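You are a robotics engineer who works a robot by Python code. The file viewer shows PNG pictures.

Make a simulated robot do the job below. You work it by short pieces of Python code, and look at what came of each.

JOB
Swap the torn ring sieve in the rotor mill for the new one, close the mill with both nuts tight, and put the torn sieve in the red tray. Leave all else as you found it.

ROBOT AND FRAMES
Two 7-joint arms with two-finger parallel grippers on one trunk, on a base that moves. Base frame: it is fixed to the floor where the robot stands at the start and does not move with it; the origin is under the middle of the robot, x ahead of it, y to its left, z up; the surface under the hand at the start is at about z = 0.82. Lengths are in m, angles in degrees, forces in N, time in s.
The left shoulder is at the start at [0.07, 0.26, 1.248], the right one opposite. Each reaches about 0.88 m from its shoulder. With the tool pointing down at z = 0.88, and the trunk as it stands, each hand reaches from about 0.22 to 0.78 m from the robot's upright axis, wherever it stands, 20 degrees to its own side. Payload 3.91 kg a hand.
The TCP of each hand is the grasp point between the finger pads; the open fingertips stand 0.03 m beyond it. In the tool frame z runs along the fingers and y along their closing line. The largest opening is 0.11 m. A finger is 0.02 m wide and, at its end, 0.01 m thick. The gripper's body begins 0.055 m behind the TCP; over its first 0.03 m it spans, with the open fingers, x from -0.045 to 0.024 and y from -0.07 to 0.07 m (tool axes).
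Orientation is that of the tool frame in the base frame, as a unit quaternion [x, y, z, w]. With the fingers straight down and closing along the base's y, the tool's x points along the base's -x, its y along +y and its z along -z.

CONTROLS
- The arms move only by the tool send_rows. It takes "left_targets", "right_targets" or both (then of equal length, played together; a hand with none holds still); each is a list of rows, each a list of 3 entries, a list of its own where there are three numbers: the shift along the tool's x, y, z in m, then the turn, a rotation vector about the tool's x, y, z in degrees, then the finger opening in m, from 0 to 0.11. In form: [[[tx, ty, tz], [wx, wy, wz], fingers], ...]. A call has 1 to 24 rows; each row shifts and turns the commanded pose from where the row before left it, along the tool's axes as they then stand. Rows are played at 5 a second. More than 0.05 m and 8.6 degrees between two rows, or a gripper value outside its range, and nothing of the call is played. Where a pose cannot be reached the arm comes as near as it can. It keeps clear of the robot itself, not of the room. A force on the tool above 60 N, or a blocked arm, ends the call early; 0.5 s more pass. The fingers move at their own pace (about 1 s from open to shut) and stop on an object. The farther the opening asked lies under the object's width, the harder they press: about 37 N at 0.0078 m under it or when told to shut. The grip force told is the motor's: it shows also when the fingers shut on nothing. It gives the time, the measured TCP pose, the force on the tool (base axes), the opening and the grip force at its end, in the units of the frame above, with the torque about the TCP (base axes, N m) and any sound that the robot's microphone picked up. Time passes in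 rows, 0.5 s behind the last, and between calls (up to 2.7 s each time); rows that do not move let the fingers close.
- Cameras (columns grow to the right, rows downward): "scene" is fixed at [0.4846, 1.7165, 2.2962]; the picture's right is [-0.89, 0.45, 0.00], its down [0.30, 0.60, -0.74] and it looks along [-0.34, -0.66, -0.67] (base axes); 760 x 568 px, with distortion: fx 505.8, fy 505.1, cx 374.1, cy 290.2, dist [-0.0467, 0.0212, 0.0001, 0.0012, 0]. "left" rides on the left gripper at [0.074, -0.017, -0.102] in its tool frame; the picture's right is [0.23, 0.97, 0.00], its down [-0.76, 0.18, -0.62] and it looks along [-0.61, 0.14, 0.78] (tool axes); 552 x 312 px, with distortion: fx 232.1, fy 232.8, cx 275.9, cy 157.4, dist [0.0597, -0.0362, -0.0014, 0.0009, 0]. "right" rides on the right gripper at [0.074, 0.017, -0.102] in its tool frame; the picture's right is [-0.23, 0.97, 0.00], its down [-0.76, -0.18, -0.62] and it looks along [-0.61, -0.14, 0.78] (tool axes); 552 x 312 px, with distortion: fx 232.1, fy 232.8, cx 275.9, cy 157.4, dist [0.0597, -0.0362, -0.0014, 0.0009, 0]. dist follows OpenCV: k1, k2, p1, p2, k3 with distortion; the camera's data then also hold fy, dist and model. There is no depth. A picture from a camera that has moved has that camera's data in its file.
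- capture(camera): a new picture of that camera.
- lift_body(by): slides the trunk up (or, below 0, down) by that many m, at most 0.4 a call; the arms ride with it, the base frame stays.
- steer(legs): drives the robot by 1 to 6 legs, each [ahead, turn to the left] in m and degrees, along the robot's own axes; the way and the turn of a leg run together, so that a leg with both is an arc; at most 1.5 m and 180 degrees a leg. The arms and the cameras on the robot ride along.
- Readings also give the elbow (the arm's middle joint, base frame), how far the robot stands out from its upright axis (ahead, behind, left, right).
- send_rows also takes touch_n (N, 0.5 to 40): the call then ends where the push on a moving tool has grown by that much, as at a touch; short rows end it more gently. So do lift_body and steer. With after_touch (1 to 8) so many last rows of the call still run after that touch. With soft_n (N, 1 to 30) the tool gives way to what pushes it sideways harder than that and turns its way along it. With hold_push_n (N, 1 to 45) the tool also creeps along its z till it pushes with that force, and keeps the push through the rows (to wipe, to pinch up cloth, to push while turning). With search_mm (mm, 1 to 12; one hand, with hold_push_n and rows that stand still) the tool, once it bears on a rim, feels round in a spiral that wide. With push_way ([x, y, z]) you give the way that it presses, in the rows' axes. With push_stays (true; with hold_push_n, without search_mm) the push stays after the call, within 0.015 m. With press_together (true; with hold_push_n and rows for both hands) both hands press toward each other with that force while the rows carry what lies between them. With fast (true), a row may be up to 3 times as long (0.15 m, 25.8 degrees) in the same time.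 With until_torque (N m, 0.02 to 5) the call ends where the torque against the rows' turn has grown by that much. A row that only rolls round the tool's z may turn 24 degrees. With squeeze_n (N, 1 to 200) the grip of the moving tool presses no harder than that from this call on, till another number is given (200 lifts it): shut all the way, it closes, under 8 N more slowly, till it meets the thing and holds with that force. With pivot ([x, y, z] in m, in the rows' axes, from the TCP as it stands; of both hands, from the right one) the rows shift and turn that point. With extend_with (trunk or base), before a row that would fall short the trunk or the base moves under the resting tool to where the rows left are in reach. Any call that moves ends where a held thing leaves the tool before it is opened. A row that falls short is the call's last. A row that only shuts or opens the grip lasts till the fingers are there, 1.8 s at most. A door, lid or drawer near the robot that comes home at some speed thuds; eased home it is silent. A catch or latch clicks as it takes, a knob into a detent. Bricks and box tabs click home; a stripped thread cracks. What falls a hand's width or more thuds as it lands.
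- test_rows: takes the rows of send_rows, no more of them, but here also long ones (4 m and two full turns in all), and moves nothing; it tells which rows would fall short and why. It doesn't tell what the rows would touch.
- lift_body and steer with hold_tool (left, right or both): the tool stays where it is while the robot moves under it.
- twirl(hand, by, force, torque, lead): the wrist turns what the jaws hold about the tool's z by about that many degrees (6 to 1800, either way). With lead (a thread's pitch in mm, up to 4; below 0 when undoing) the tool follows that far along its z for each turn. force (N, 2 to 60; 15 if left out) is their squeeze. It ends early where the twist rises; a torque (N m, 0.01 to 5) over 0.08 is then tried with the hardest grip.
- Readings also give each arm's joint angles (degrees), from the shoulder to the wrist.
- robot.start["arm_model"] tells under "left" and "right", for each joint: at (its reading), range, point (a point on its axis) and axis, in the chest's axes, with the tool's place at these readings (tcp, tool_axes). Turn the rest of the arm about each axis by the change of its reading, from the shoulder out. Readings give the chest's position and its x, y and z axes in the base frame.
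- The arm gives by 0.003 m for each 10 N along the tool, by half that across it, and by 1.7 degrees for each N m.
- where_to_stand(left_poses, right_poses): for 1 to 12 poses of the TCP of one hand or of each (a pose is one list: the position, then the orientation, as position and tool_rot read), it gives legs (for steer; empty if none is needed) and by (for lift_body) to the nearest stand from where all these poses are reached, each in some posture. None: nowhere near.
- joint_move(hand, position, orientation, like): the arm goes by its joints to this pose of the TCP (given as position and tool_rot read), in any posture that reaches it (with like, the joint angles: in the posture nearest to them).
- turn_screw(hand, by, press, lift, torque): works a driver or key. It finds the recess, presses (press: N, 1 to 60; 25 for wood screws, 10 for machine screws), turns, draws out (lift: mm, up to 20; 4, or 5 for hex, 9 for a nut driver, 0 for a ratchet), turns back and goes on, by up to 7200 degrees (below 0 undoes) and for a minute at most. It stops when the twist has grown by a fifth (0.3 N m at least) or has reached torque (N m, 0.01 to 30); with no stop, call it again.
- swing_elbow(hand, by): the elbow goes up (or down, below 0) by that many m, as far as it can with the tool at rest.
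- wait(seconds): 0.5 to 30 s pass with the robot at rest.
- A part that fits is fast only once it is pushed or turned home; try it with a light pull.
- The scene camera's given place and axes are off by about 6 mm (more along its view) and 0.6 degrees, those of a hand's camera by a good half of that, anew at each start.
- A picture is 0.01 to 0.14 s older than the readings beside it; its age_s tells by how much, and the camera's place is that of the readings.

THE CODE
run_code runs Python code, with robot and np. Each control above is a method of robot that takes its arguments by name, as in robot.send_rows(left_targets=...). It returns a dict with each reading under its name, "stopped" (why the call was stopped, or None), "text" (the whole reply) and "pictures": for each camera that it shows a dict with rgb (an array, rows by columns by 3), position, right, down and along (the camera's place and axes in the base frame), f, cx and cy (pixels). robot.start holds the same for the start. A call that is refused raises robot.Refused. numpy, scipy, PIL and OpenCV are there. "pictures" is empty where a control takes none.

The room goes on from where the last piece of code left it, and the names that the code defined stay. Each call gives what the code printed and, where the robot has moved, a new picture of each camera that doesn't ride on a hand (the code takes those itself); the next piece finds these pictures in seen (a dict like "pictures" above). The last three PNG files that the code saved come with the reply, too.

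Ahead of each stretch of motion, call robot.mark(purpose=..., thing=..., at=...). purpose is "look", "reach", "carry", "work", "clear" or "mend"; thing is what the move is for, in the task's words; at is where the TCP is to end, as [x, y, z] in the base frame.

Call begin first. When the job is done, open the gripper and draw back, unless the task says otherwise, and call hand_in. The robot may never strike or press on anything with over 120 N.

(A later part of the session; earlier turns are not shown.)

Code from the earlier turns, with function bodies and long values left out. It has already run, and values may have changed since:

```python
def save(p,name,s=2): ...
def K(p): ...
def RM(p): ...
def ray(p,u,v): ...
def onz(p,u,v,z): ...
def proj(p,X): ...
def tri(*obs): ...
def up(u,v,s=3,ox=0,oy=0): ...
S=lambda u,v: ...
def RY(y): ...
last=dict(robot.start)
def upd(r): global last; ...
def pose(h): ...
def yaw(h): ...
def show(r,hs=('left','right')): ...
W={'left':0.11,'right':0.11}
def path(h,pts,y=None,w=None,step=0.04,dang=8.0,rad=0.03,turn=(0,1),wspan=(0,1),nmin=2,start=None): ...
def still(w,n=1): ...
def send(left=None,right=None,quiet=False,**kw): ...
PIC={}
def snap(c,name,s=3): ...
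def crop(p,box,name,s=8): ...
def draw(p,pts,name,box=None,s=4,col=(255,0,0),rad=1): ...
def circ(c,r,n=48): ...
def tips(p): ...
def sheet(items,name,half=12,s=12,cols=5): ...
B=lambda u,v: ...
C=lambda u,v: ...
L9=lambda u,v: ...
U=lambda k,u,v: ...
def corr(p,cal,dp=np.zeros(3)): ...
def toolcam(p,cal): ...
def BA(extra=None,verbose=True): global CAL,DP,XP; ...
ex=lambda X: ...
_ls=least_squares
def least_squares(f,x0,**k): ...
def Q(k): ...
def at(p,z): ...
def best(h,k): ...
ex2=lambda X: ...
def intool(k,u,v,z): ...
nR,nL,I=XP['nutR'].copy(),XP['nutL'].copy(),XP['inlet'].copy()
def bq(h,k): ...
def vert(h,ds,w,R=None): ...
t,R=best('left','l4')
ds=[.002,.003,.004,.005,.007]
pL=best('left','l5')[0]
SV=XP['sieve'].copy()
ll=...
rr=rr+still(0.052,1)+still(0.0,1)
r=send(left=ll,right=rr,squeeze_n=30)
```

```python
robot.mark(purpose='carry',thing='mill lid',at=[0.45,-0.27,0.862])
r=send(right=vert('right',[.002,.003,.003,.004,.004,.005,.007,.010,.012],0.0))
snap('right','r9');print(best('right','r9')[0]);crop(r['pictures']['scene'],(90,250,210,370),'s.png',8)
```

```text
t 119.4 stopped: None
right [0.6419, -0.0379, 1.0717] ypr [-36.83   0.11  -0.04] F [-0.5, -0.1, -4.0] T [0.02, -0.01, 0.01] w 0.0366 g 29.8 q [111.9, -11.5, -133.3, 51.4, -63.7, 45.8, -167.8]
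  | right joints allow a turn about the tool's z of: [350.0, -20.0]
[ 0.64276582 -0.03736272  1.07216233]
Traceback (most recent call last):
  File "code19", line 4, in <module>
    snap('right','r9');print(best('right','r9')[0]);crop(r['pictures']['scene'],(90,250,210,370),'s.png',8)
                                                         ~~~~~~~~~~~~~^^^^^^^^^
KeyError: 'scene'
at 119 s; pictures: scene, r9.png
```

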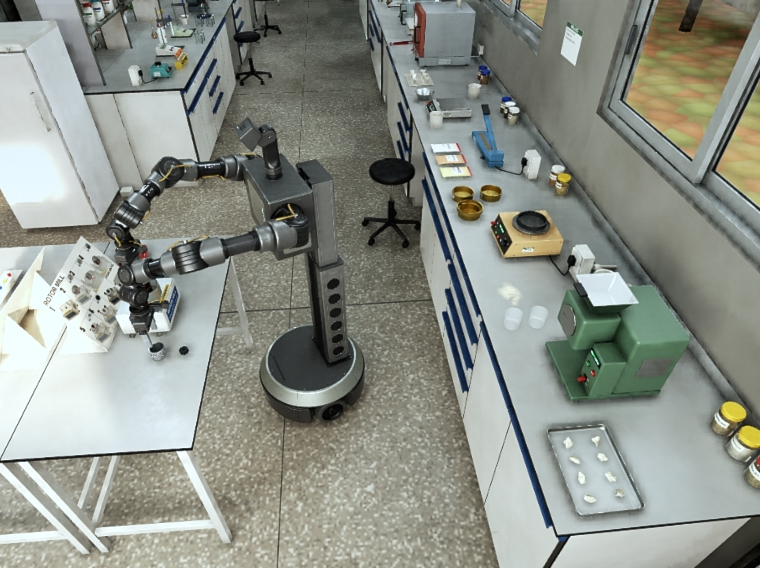

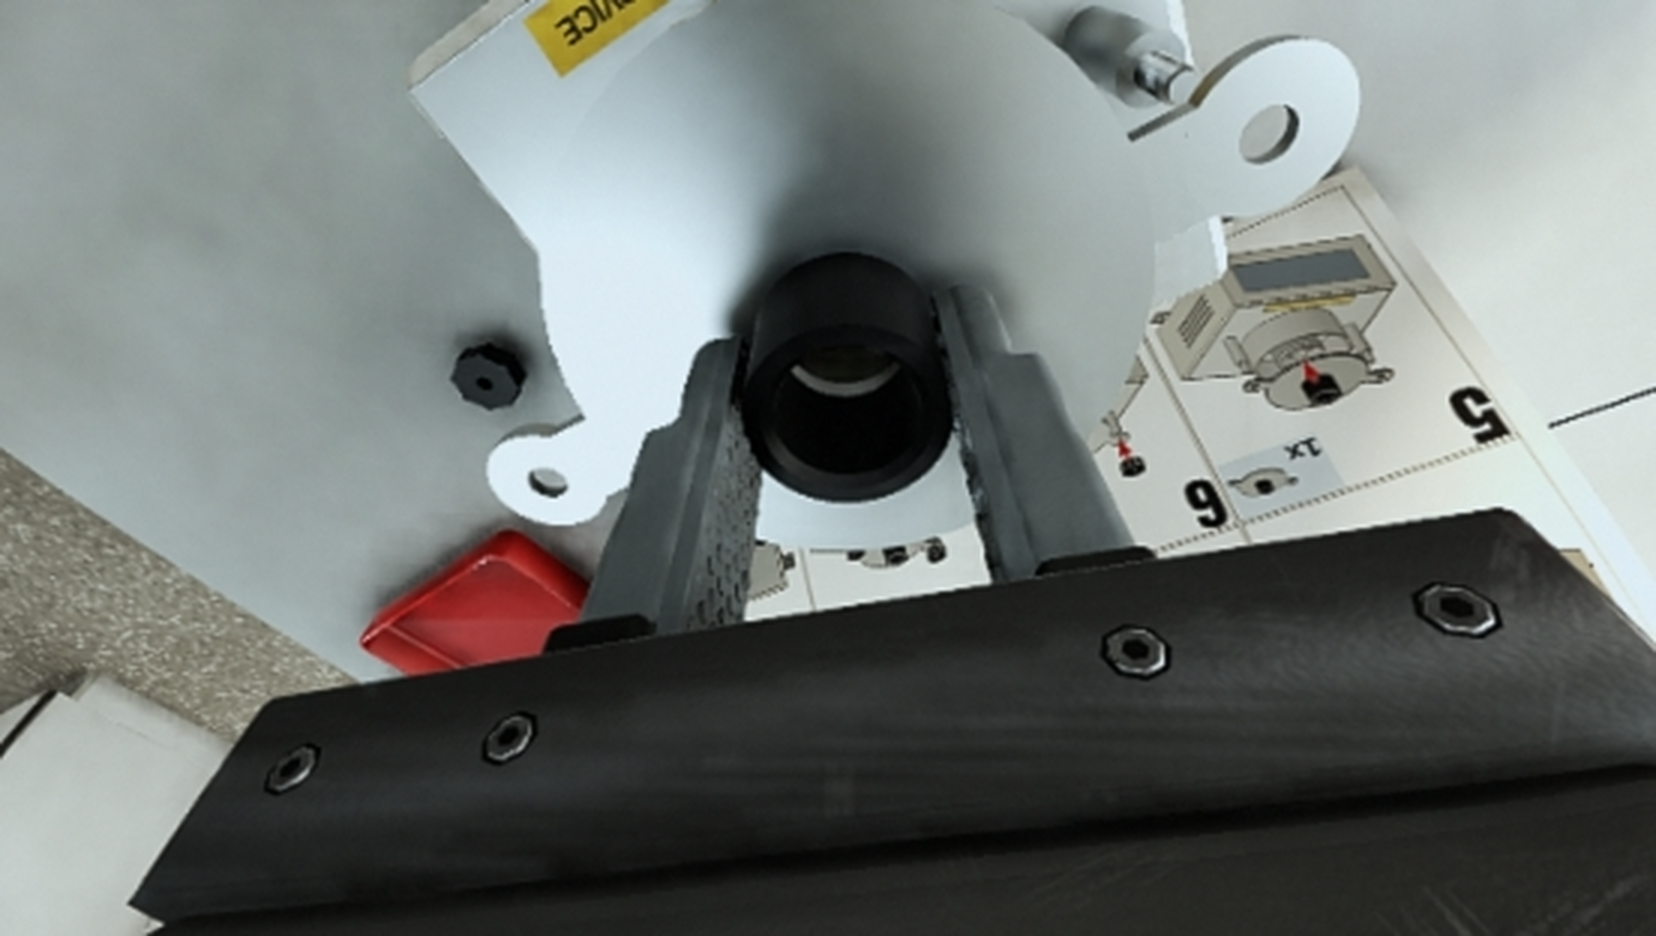

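```python
rr=path('right',[(0.45,-0.27,1.05),(0.45,-0.27,0.875)],-50,0.0,rad=.05,start=best('right','r9'),turn=(0,.7))
print(len(rr),robot.test_rows(right_targets=rr)['text'])
r=send(right=rr)
if not r['stopped']:
    r=send(right=vert('right',[-.003]*7,0.0),touch_n=4)
snap('right','r10');print(best('right','r10')[0])
# reach tests for the left hand at the mill centre
for y in (-20,-60,-112):
    rows=path('left',[(SV[0],SV[1],1.07),at(I,1.07),at(I,0.99)],y,step=.05,dang=8.6)
    print(y,len(rows),robot.test_rows(left_targets=rows)['text'])
```

```text
14 every row is in reach
t 122.8 stopped: None
right [0.4465, -0.2715, 0.8749] ypr [-50.16  -0.2   -0.16] F [-0.5, -0.5, -3.7] T [0.02, -0.01, -0.01] w 0.0366 g 29.5 q [94.7, 36.3, -123.3, 114.5, -60.6, -8.8, -145.1]
  | right joints allow a turn about the tool's z of: [320.0, -30.0]
t 124.6 stopped: stopped in row 7 (right hand): the force on the tool changed by as much as was asked; the commanded pose now lies on the row's line, as far along as the tool got
right [0.4486, -0.2689, 0.861] ypr [-49.95  -0.05  -0.1 ] F [-0.1, -0.8, -4.4] T [0.0, 0.0, 0.0] w 0.0366 g 29.8 q [92.8, 35.7, -123.4, 112.6, -59.6, -9.6, -146.4]
  | right joints allow a turn about the tool's z of: [320.0, -30.0]
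  | stopped in row 7 (right hand): the force on the tool changed by as much as was asked; the commanded pose now lies on the row's line, as far along as the tool got
[ 0.44884935 -0.26936191  0.86093614]
-20 11 every row is in reach
-60 11 every row is in reach
-112 13 every row is in reach
at 125 s; pictures: scene, r10.png
```

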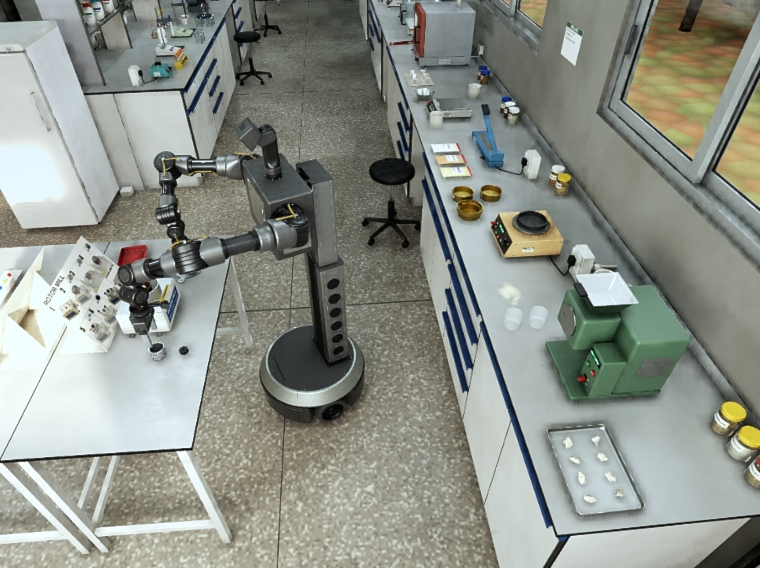

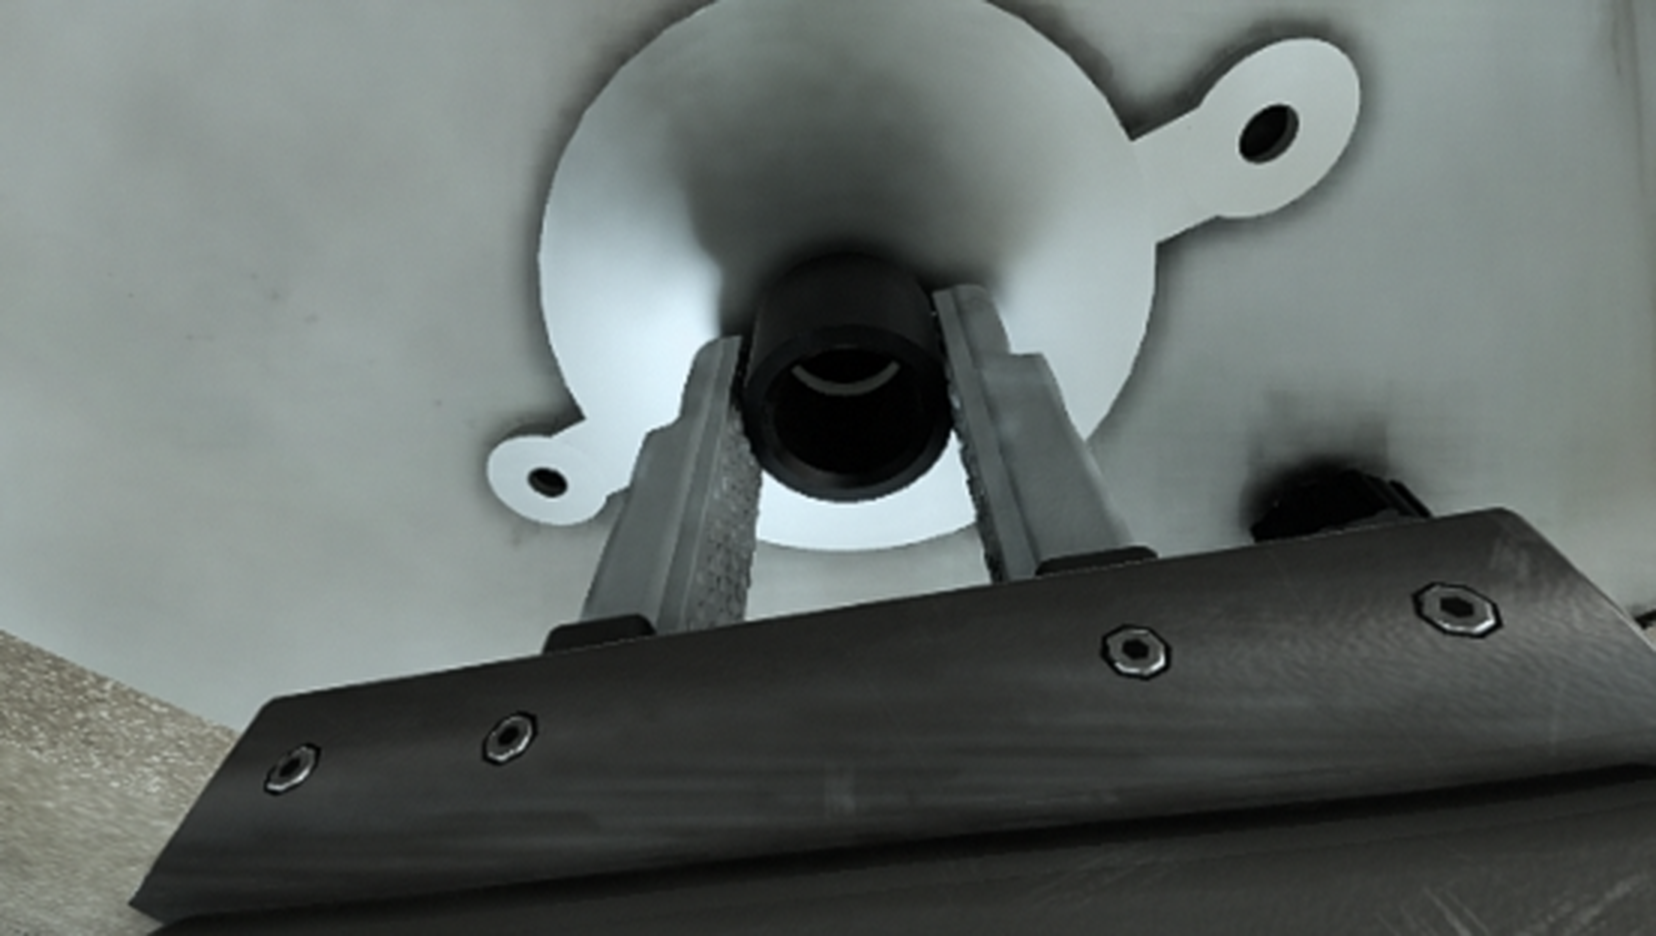

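```python
pLid,RLid=best('right','r10')
W['right']=0.054
rr=still(0.054,2)+path('right',[at(pLid,1.06),at(I,1.06)],-40,0.072,rad=.08,start=(pLid,RLid),turn=(.2,1),wspan=(.2,1),step=.045)
robot.mark(purpose='reach',thing='torn ring sieve',at=[I[0],I[1],0.99])
r=send(right=rr)
snap('right','r11');print(best('right','r11')[0]); crop(PIC['r11'],(200,0,370,150),'a.png',8)
```

```text
t 128.7 stopped: None
right [0.6415, -0.0377, 1.0598] ypr [-4.035e+01 -2.500e-01 -3.000e-02] F [-1.3, -0.1, 0.2] T [-0.03, 0.01, -0.01] w 0.0728 g 0.1 q [109.0, -11.0, -128.9, 49.2, -68.4, 41.3, -167.8]
  | right joints allow a turn about the tool's z of: [350.0, -20.0]
[ 0.64216189 -0.03739837  1.06012294]
at 129 s; pictures: scene, r11.png, a.png
```

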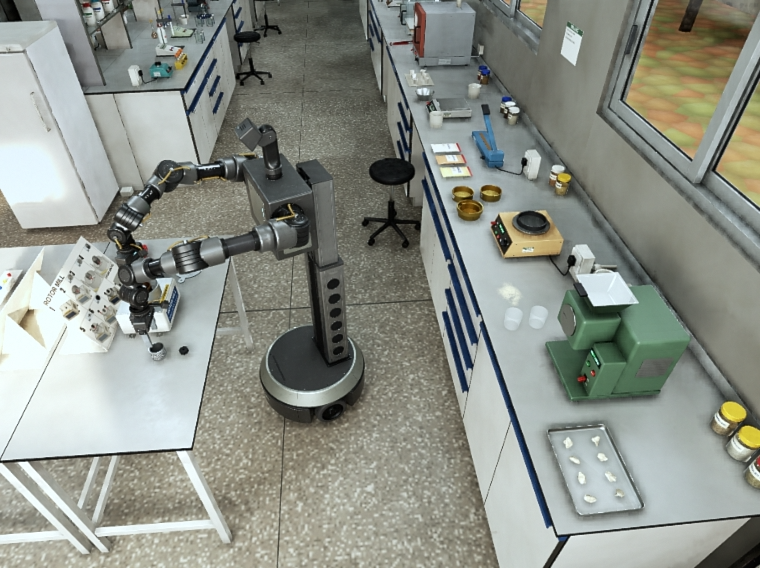

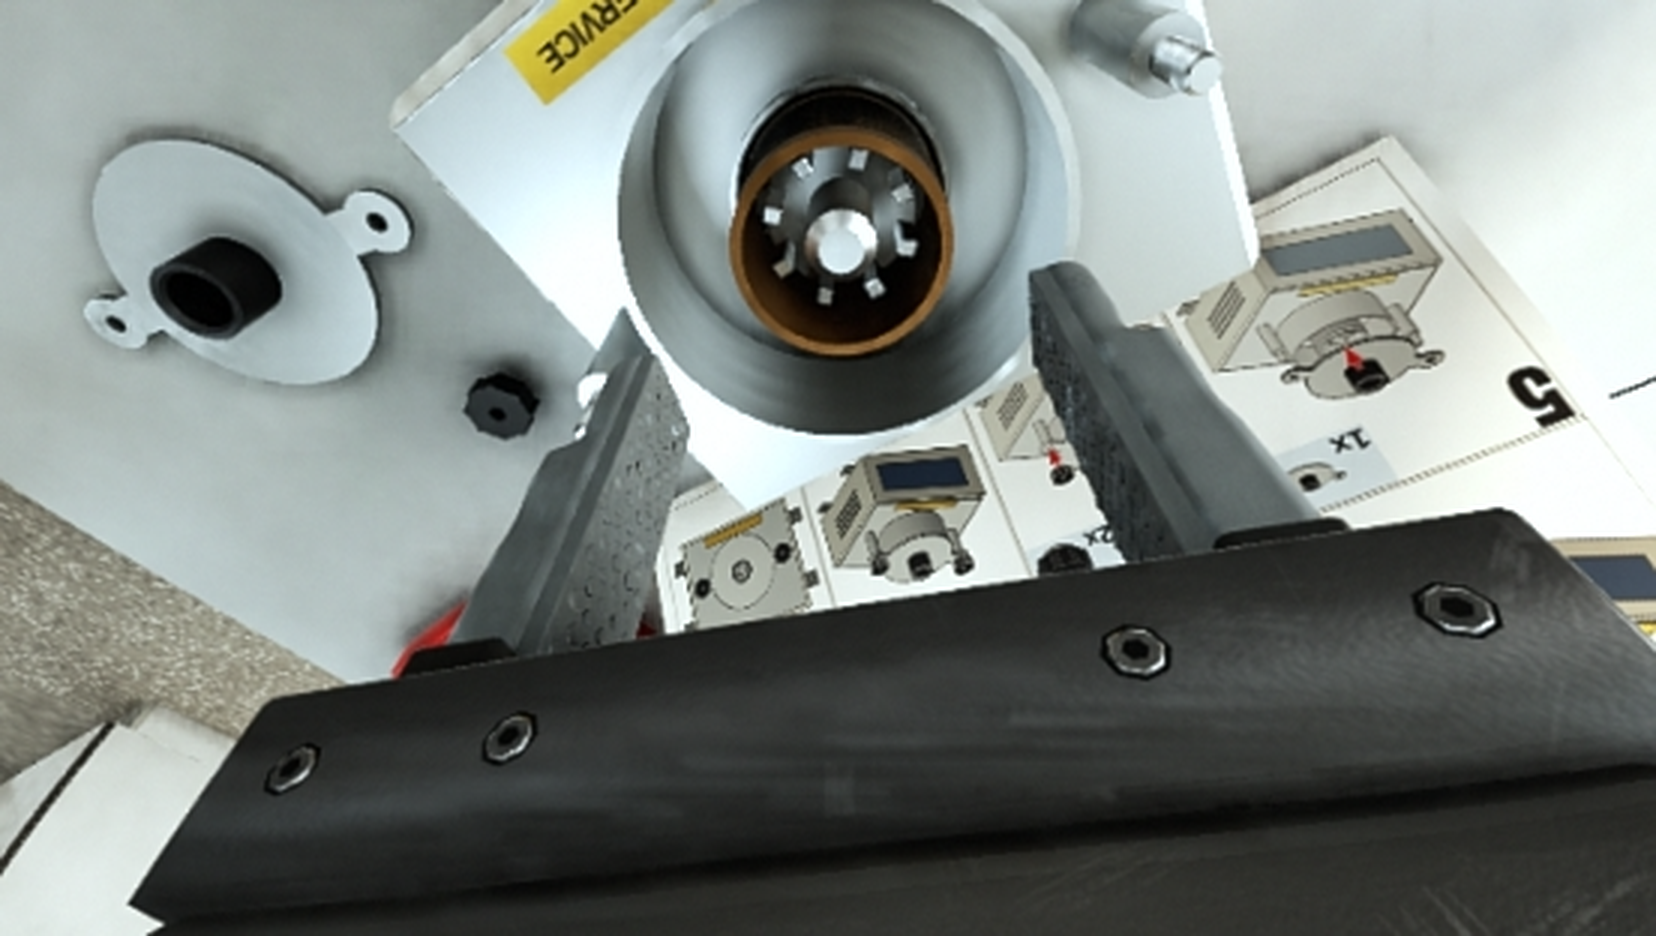

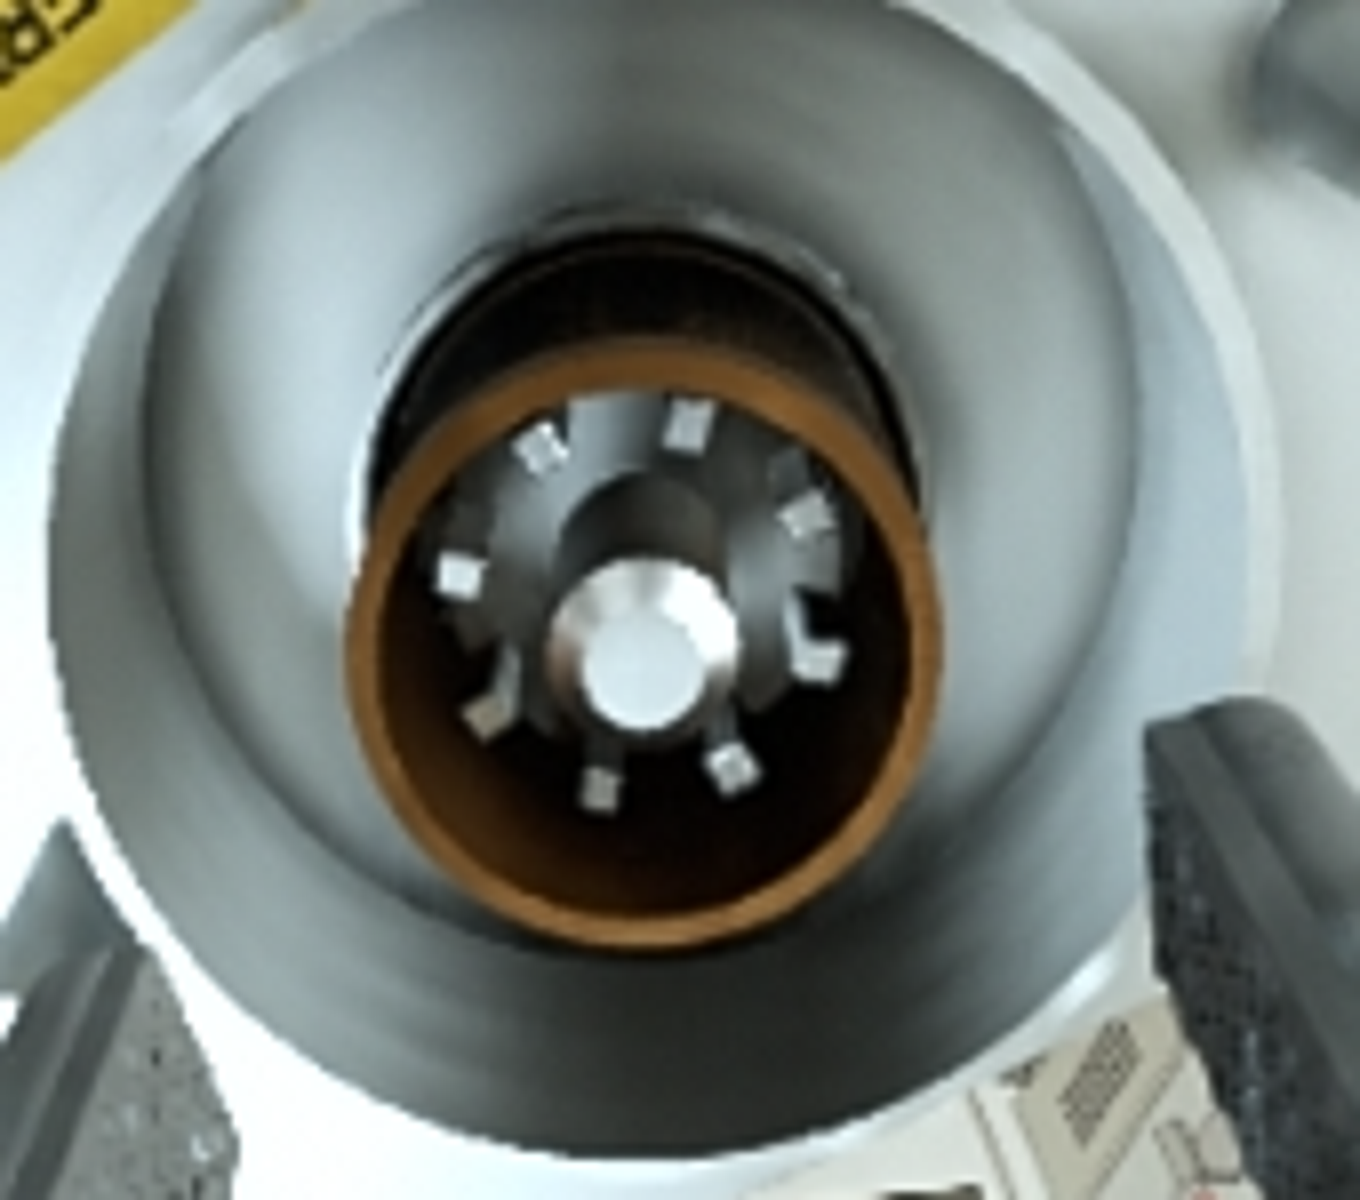

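```python
from scipy.ndimage import map_coordinates, gaussian_filter1d
def edgepts(q,c,r,dr=.002,sign=0,n=72,chan=None,angs=None):
    im=q['rgb'].astype(float); g=im.mean(2) if chan is None else im@np.array(chan,float)
    out=[]
    for a in (np.linspace(0,2*np.pi,n,endpoint=False) if angs is None else np.radians(angs)):
        rs=np.linspace(r-dr,r+dr,41); X=np.array(c)+np.c_[rs*np.cos(a),rs*np.sin(a),0*rs]; uv=proj(q,X)
        if uv.min()<1 or uv[:,0].max()>550: continue
        d=gaussian_filter1d(map_coordinates(g,[uv[:,1],uv[:,0]],order=3),2,order=1,mode='nearest'); d=np.abs(d) if sign==0 else sign*d
        i=d.argmax()
        if 2<i<38: out.append(uv[i])
    return np.array(out)
def fitc(q,uv,z):
    X=np.array([onz(q,u,v,z)[:2] for u,v in uv]); c=X.mean(0)
    s=_ls(lambda x:np.linalg.norm(X-x[:2],axis=1)-x[2],[*c,np.linalg.norm(X-c,axis=1).mean()],loss='cauchy',f_scale=.0002,x_scale=.001)
    return s.x.round(4),round(float(np.median(np.abs(s.fun)))*1e3,2),len(uv)
for k in ['l0','l4','l6']:
    uv=edgepts(Q(k),SV,.025,.003,1)
    print(k,[fitc(Q(k),uv,z) for z in (.868,.872)])
print(fitc(Q('l6'),edgepts(Q('l6'),SV,.028,.0015,-1),.87))
q=Q('r11')
for z in (.978,.981,.984):
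    print(z,fitc(q,[up(*x,8,200,0) for x in [(345,650),(942,650),(645,946),(430,848),(860,850),(420,450),(870,450)]],z),
      fitc(q,[up(*x,8,200,0) for x in [(380,650),(910,650),(645,915),(645,390)]],z),
      fitc(q,[up(*x,8,200,0) for x in [(50,570),(645,1158),(1243,560),(250,1050),(1060,125),(250,110)]],z))
pts=np.vstack([circ(at(I,.982),.028),circ(at(I,.982),.025),circ(at(I,.984),.057,100),circ(at(I,.942),.029),circ(at(I,.937),.057,100)])
draw(q,pts,'a.png',(200,0,370,150),7)
draw(Q('l6'),np.vstack([circ(at(SV,.87),.028),circ(at(SV,.87),.025),circ(at(SV,.824),.028),circ(at(SV,.824),.025)]),'b.png',(225,25,325,135),10)
crop(PIC['l4'],(365,50,445,130),'c.png',10)
```

```text
l0 [(array([0.6606, 0.2085, 0.025 ]), 0.06, 72), (array([0.6592, 0.2082, 0.0248]), 0.06, 72)]
l4 [(array([0.6597, 0.2078, 0.0252]), 0.2, 70), (array([0.6588, 0.2049, 0.0248]), 0.2, 70)]
l6 [(array([0.6598, 0.2083, 0.0253]), 0.06, 72), (array([0.6581, 0.2085, 0.0248]), 0.06, 72)]
(array([0.6587, 0.2086, 0.0285]), 0.12, 72)
0.978 (array([ 0.6415, -0.0376,  0.0295]), 0.09, 7) (array([ 0.6415, -0.0374,  0.0261]), 0.04, 4) (array([ 0.6372, -0.0395,  0.0593]), 1.43, 6)
0.981 (array([ 0.6408, -0.0367,  0.029 ]), 0.09, 7) (array([ 0.6408, -0.0364,  0.0256]), 0.04, 4) (array([ 0.6365, -0.0386,  0.0583]), 1.41, 6)
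0.984 (array([ 0.6401, -0.0358,  0.0285]), 0.08, 7) (array([ 0.6401, -0.0355,  0.0252]), 0.04, 4) (array([ 0.6359, -0.0376,  0.0573]), 1.39, 6)
at 129 s; pictures: a.png, b.png, c.png
```

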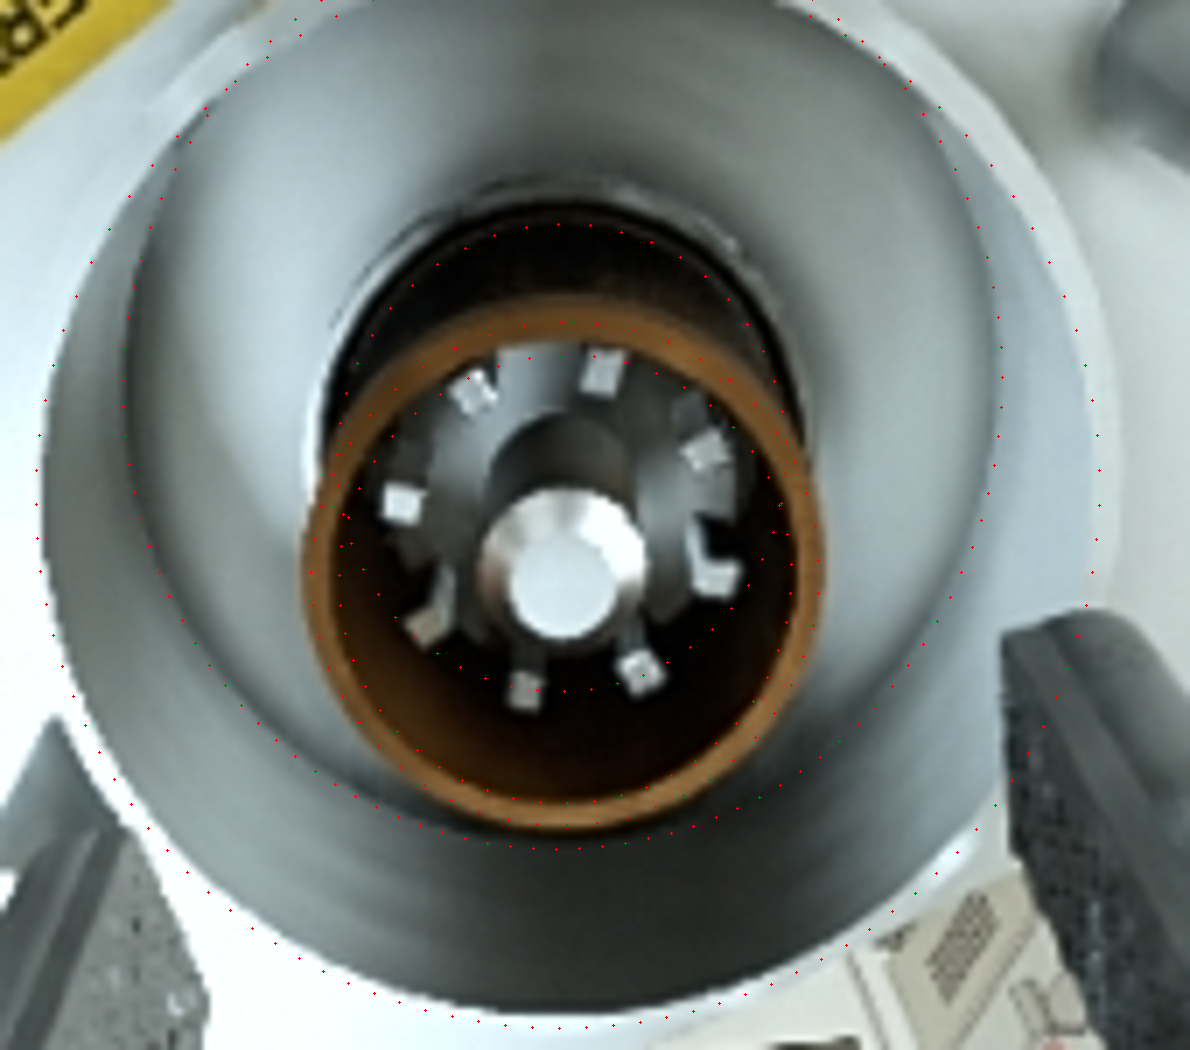

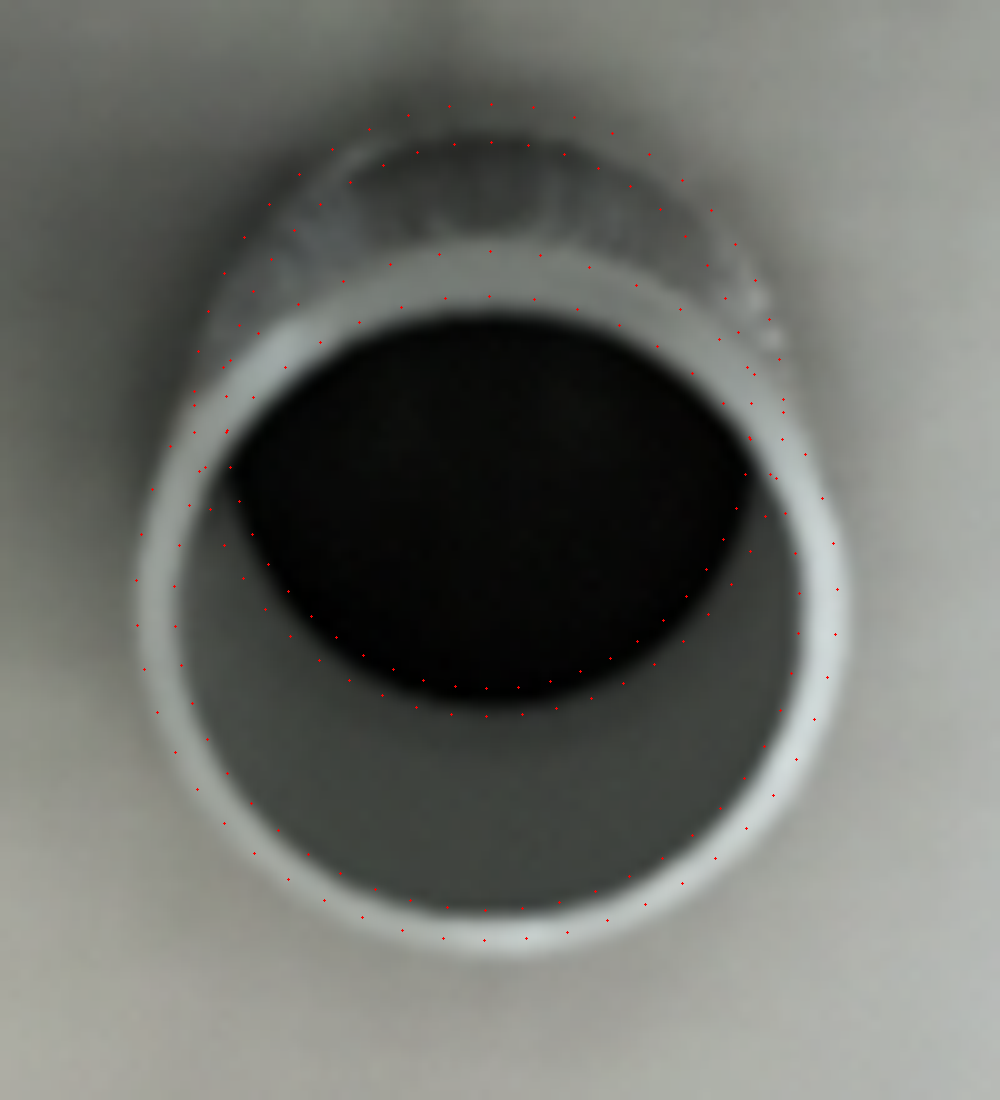

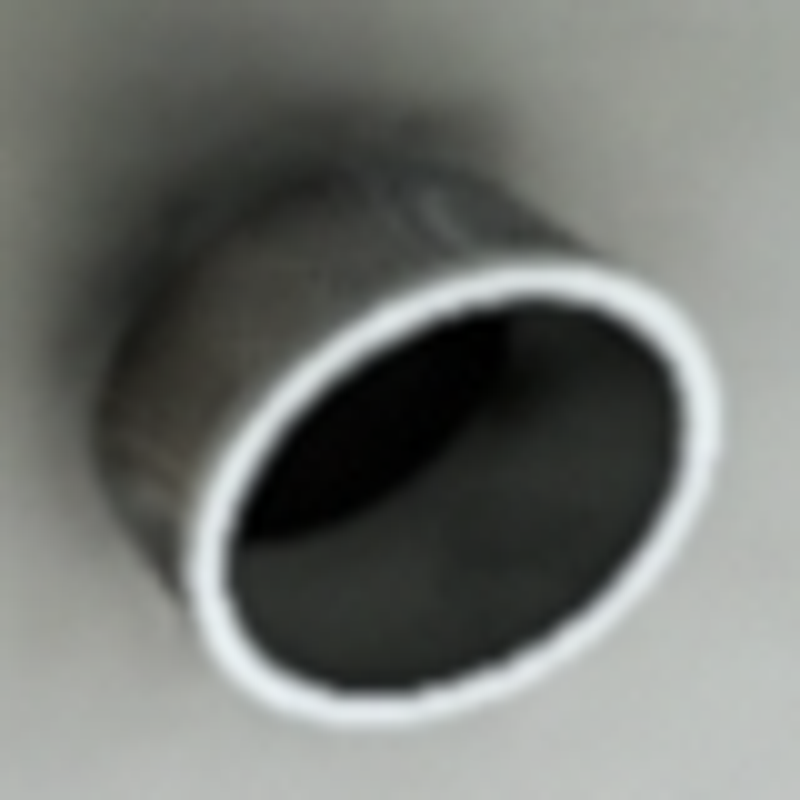

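```python
SV=np.array([0.6597,0.2083,0.868]); Cn=np.array([0.6409,-0.0366,0.982])
rr=path('right',[at(Cn,1.025),at(Cn,0.992)],-40,0.068,step=.016,start=best('right','r11'),wspan=(0,.3))
ll=path('left',[at(SV,0.91),at(SV,0.878)],-20,0.072,step=.016,start=best('left','l6'),wspan=(0,.5))
robot.mark(purpose='reach',thing='torn ring sieve and new sieve',at=[Cn[0],Cn[1],0.992])
n=max(len(rr),len(ll))+1
rr+=still(0.068,n-len(rr))+still(0.0,1); ll+=still(0.072,n-len(ll))+still(0.0,1)
r=send(left=ll,right=rr,squeeze_n=16)
snap('right','r12');snap('left','l7');print(best('right','r12')[0],best('left','l7')[0])
```

```text
t 131.5 stopped: None
left [0.6586, 0.2102, 0.8788] ypr [-19.7    0.36   0.05] F [0.2, 0.1, -0.8] T [-0.03, -0.02, -0.03] w 0.0568 g 14.4 q [90.9, 8.3, -128.1, 51.3, -59.4, 23.5, 119.4]
right [0.6391, -0.0367, 0.9914] ypr [-39.99   0.23   0.28] F [0.4, -0.1, -0.5] T [-0.01, -0.01, 0.0] w 0.0574 g 13.8 q [102.5, -9.8, -128.5, 50.9, -63.6, 34.7, -165.3]
  | left joints allow a turn about the tool's z of: [300.0, -80.0]
  | right joints allow a turn about the tool's z of: [350.0, -20.0]
[ 0.6395755  -0.03623909  0.99177622] [0.65867823 0.210362   0.87913312]
at 132 s; pictures: scene, r12.png, l7.png
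```

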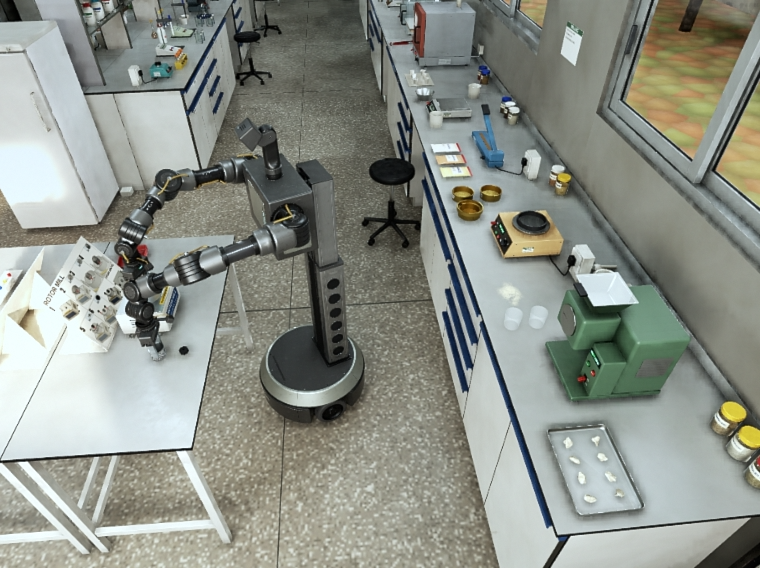

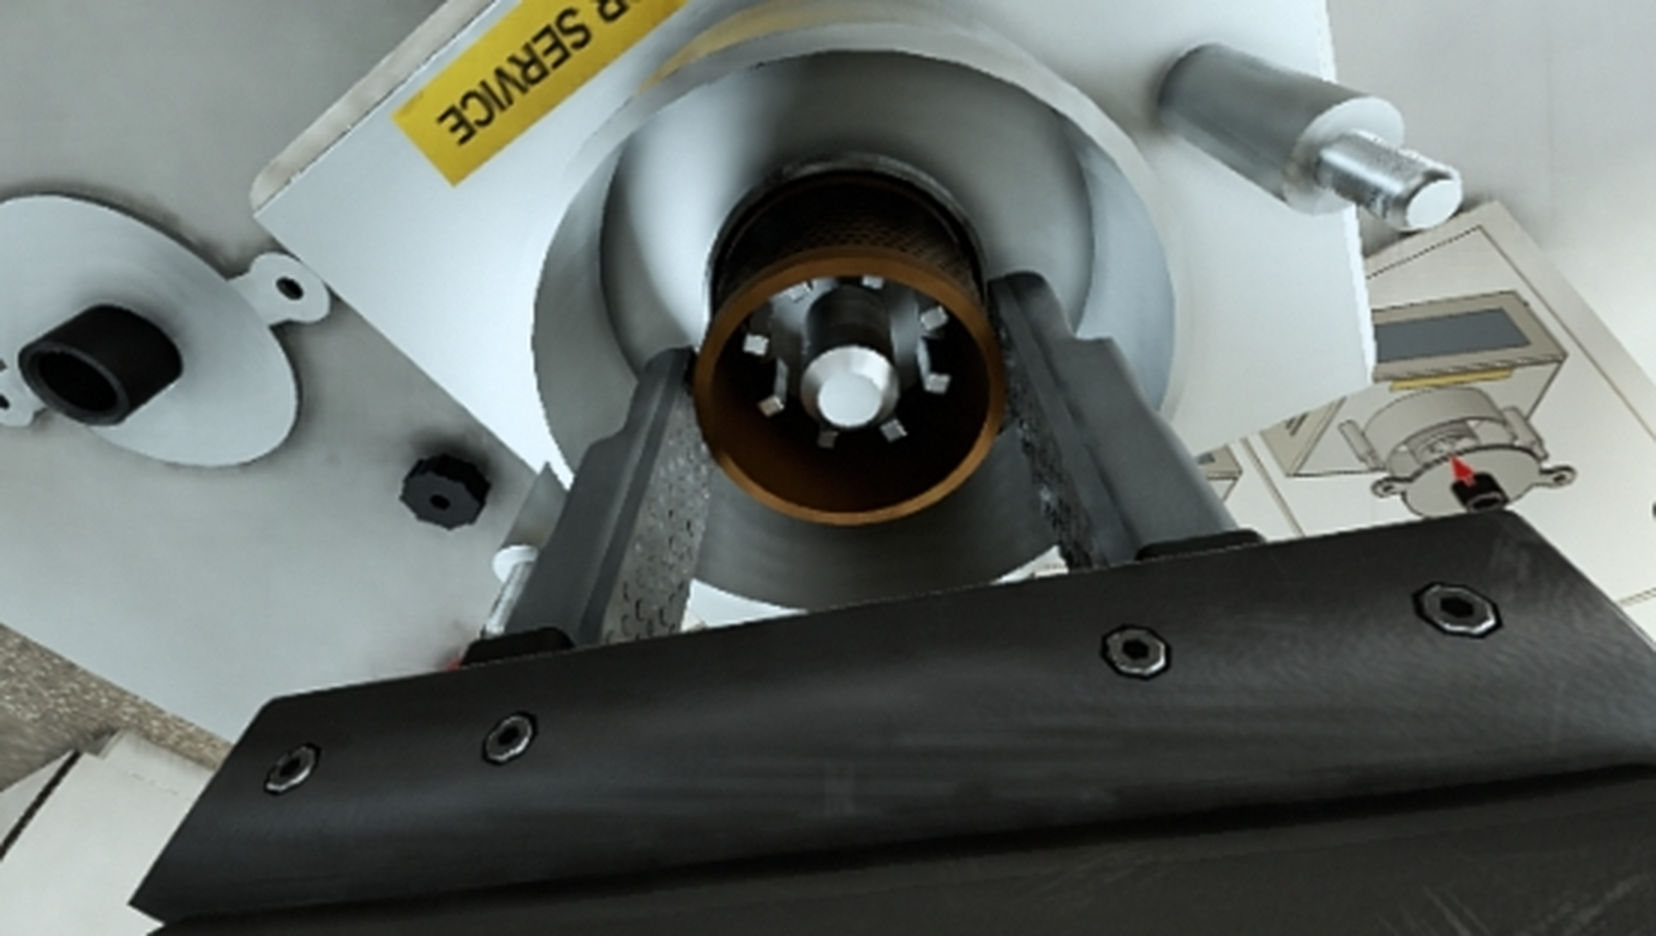

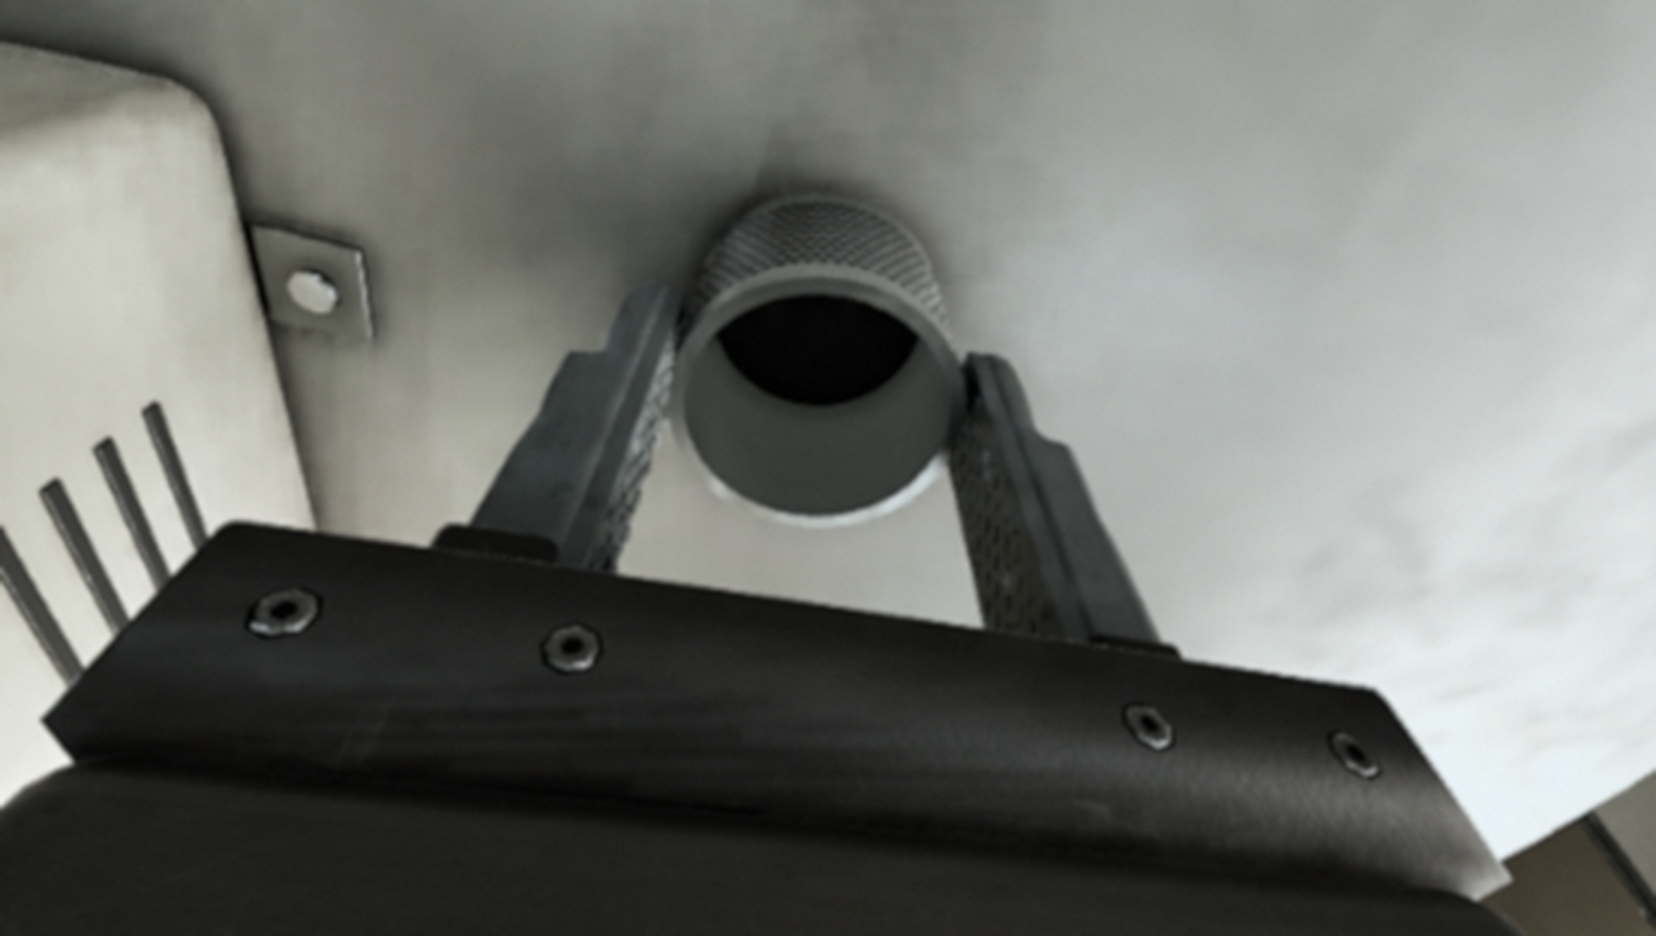

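```python
q=Q('r0'); tr=np.array([onz(q,*up(*x),0.845) for x in [(445,247),(728,250),(740,420),(500,420)]]); print(tr.round(3),tr.mean(0))
q=Q('r6'); print([onz(q,*up(*x),0.845).round(3) for x in [(810,412),(957,521)]])
TR=tr.mean(0)
robot.mark(purpose='carry',thing='torn ring sieve',at=[TR[0],TR[1],0.882])
r=send(right=vert('right',[.002,.003,.005,.007,.009,.011,.013,.016,.016,.008],0.0))
snap('right','r13');print(best('right','r13')[0])
```

```text
[[ 0.601 -0.526  0.845]
 [ 0.638 -0.37   0.845]
 [ 0.752 -0.4    0.845]
 [ 0.715 -0.558  0.845]] [ 0.67646286 -0.46330653  0.845     ]
[array([ 0.636, -0.372,  0.845]), array([ 0.749, -0.403,  0.845])]
t 134.3 stopped: None
right [0.6403, -0.0366, 1.0824] ypr [-39.88   0.2    0.54] F [-0.1, -0.1, -1.1] T [0.04, -0.01, 0.0] w 0.0574 g 13.5 q [111.8, -10.9, -129.8, 50.3, -67.8, 44.1, -167.6]
  | right joints allow a turn about the tool's z of: [350.0, -20.0]
[ 0.64134236 -0.03565843  1.08185575]
at 134 s; pictures: scene, r13.png
```

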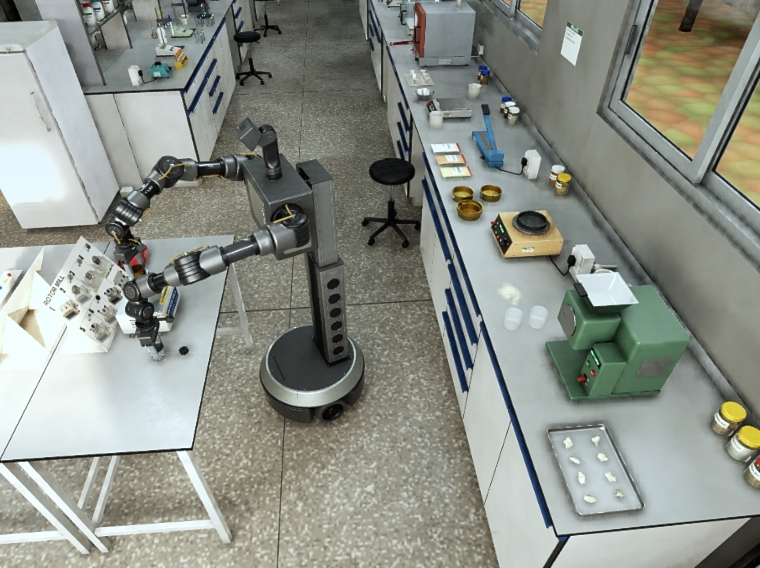

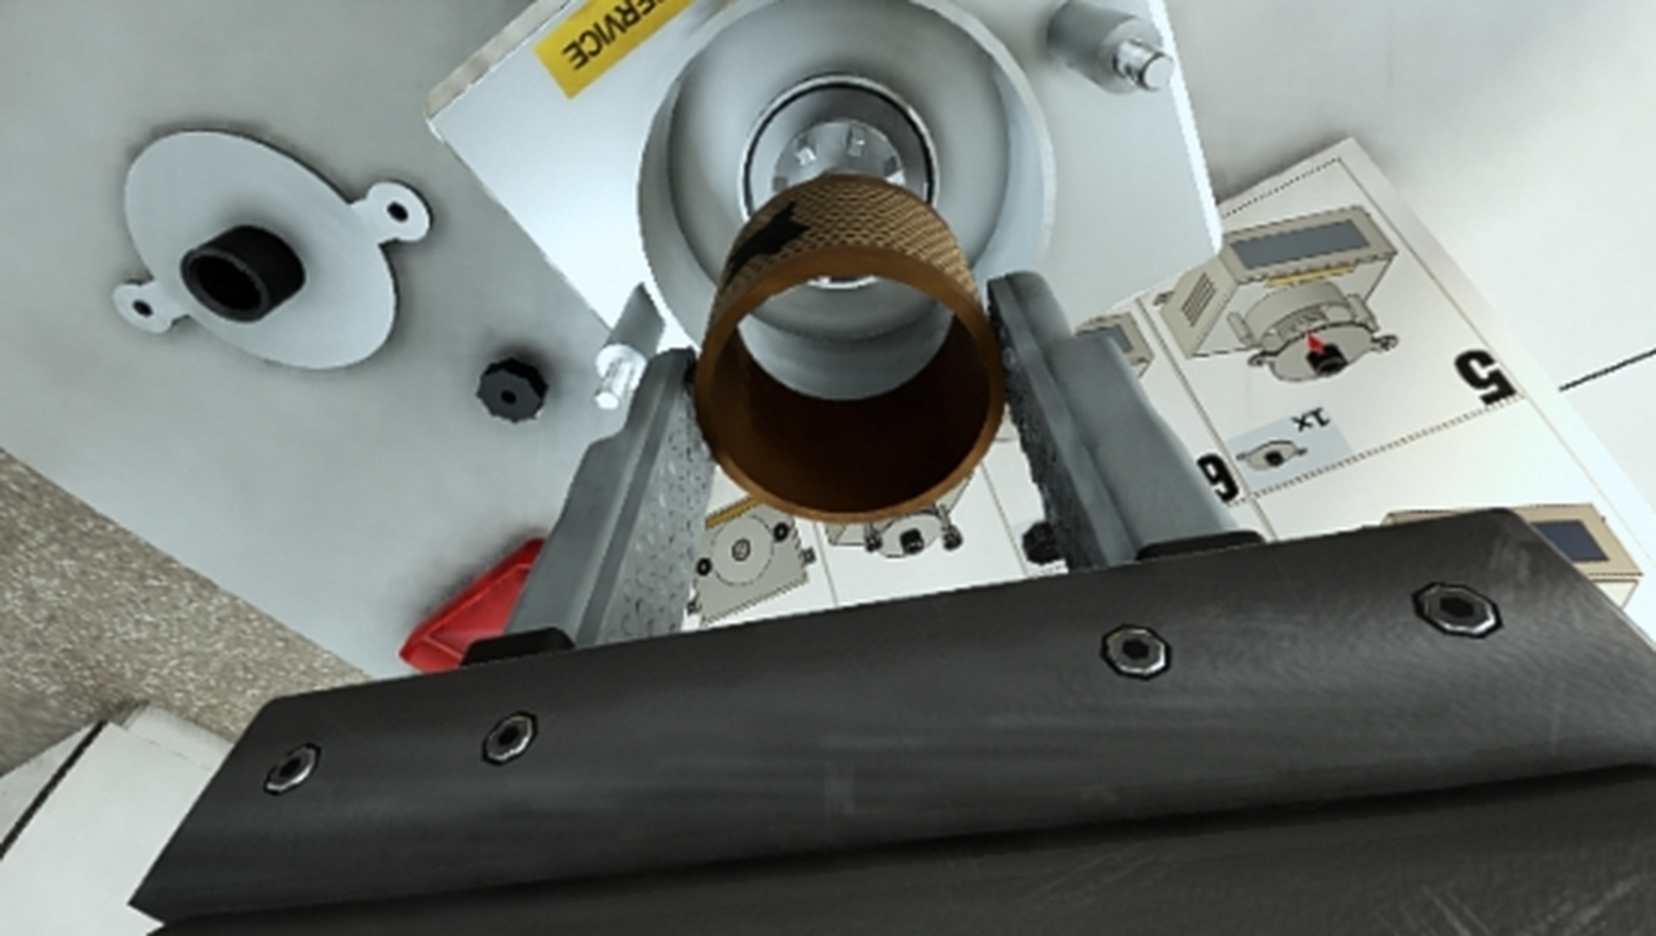

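```python
TRp=np.array([0.672,-0.463,0.892])
rr=path('right',[(0.63,-0.25,1.085),at(TRp,1.05),TRp],-60,0.0,rad=.07,start=best('right','r13'),turn=(0,.7),step=.045)
t,R=best('left','l7')
ll=path('left',[at(t,1.085),at(Cn,1.08),at(Cn,1.05)],-20,0.0,rad=.06,start=(t,R),step=.035)
print(len(rr),len(ll),robot.test_rows(right_targets=rr)['text'])
r=send(left=ll,right=rr)
if not r['stopped']:
    r=send(right=vert('right',[-.003]*6,0.0),touch_n=3)
snap('right','r14');snap('left','l8');print(best('right','r14')[0],best('left','l8')[0],last['chest position'])
```

```text
15 15 right hand would fall short: row 10, 11 (row 10: joint 3, 7 at its end (1 is at the shoulder); short by 0.033 m and 1.0 degrees; another posture of the arm reaches the last pose; with extend_with the robot looks for a place from which the rows are in reach)
t 136.8 stopped: None
left [0.6496, 0.0834, 1.081] ypr [-20.04  -0.32   0.17] F [-0.3, 1.5, -0.5] T [0.01, -0.02, 0.02] w 0.0569 g 14.5 q [110.0, -5.0, -124.6, 50.6, -73.9, 38.0, 124.8]
right [0.6521, -0.3859, 1.0664] ypr [-57.9   -0.31  -0.09] F [-0.4, 0.4, -0.5] T [0.04, 0.03, -0.04] w 0.0574 g 14.0 q [116.1, 22.7, -146.4, 62.4, -58.5, 41.2, -172.8]
  | right hand out of reach, approached as far as the arm can: row 10 (row 10: joint 3, 7 at its end (1 is at the shoulder); short by 0.041 m and 2.0 degrees)
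  | left joints allow a turn about the tool's z of: [320.0, -50.0]
  | right joints allow a turn about the tool's z of: [360.0, 0.0]
t 138.6 stopped: None
right [0.6537, -0.3837, 1.0455] ypr [-5.79e+01 -2.60e-01  1.00e-02] F [-0.4, -0.8, -1.3] T [-0.02, -0.01, 0.0] w 0.0574 g 14.1 q [114.1, 23.0, -145.6, 62.8, -57.2, 39.4, -171.7]
  | right joints allow a turn about the tool's z of: [360.0, 0.0]
[ 0.65386989 -0.38357713  1.04539712] [0.64952934 0.08346868 1.0807072 ] [0.0012, -0.0008, 1.251]
at 139 s; pictures: scene, r14.png, l8.png
```

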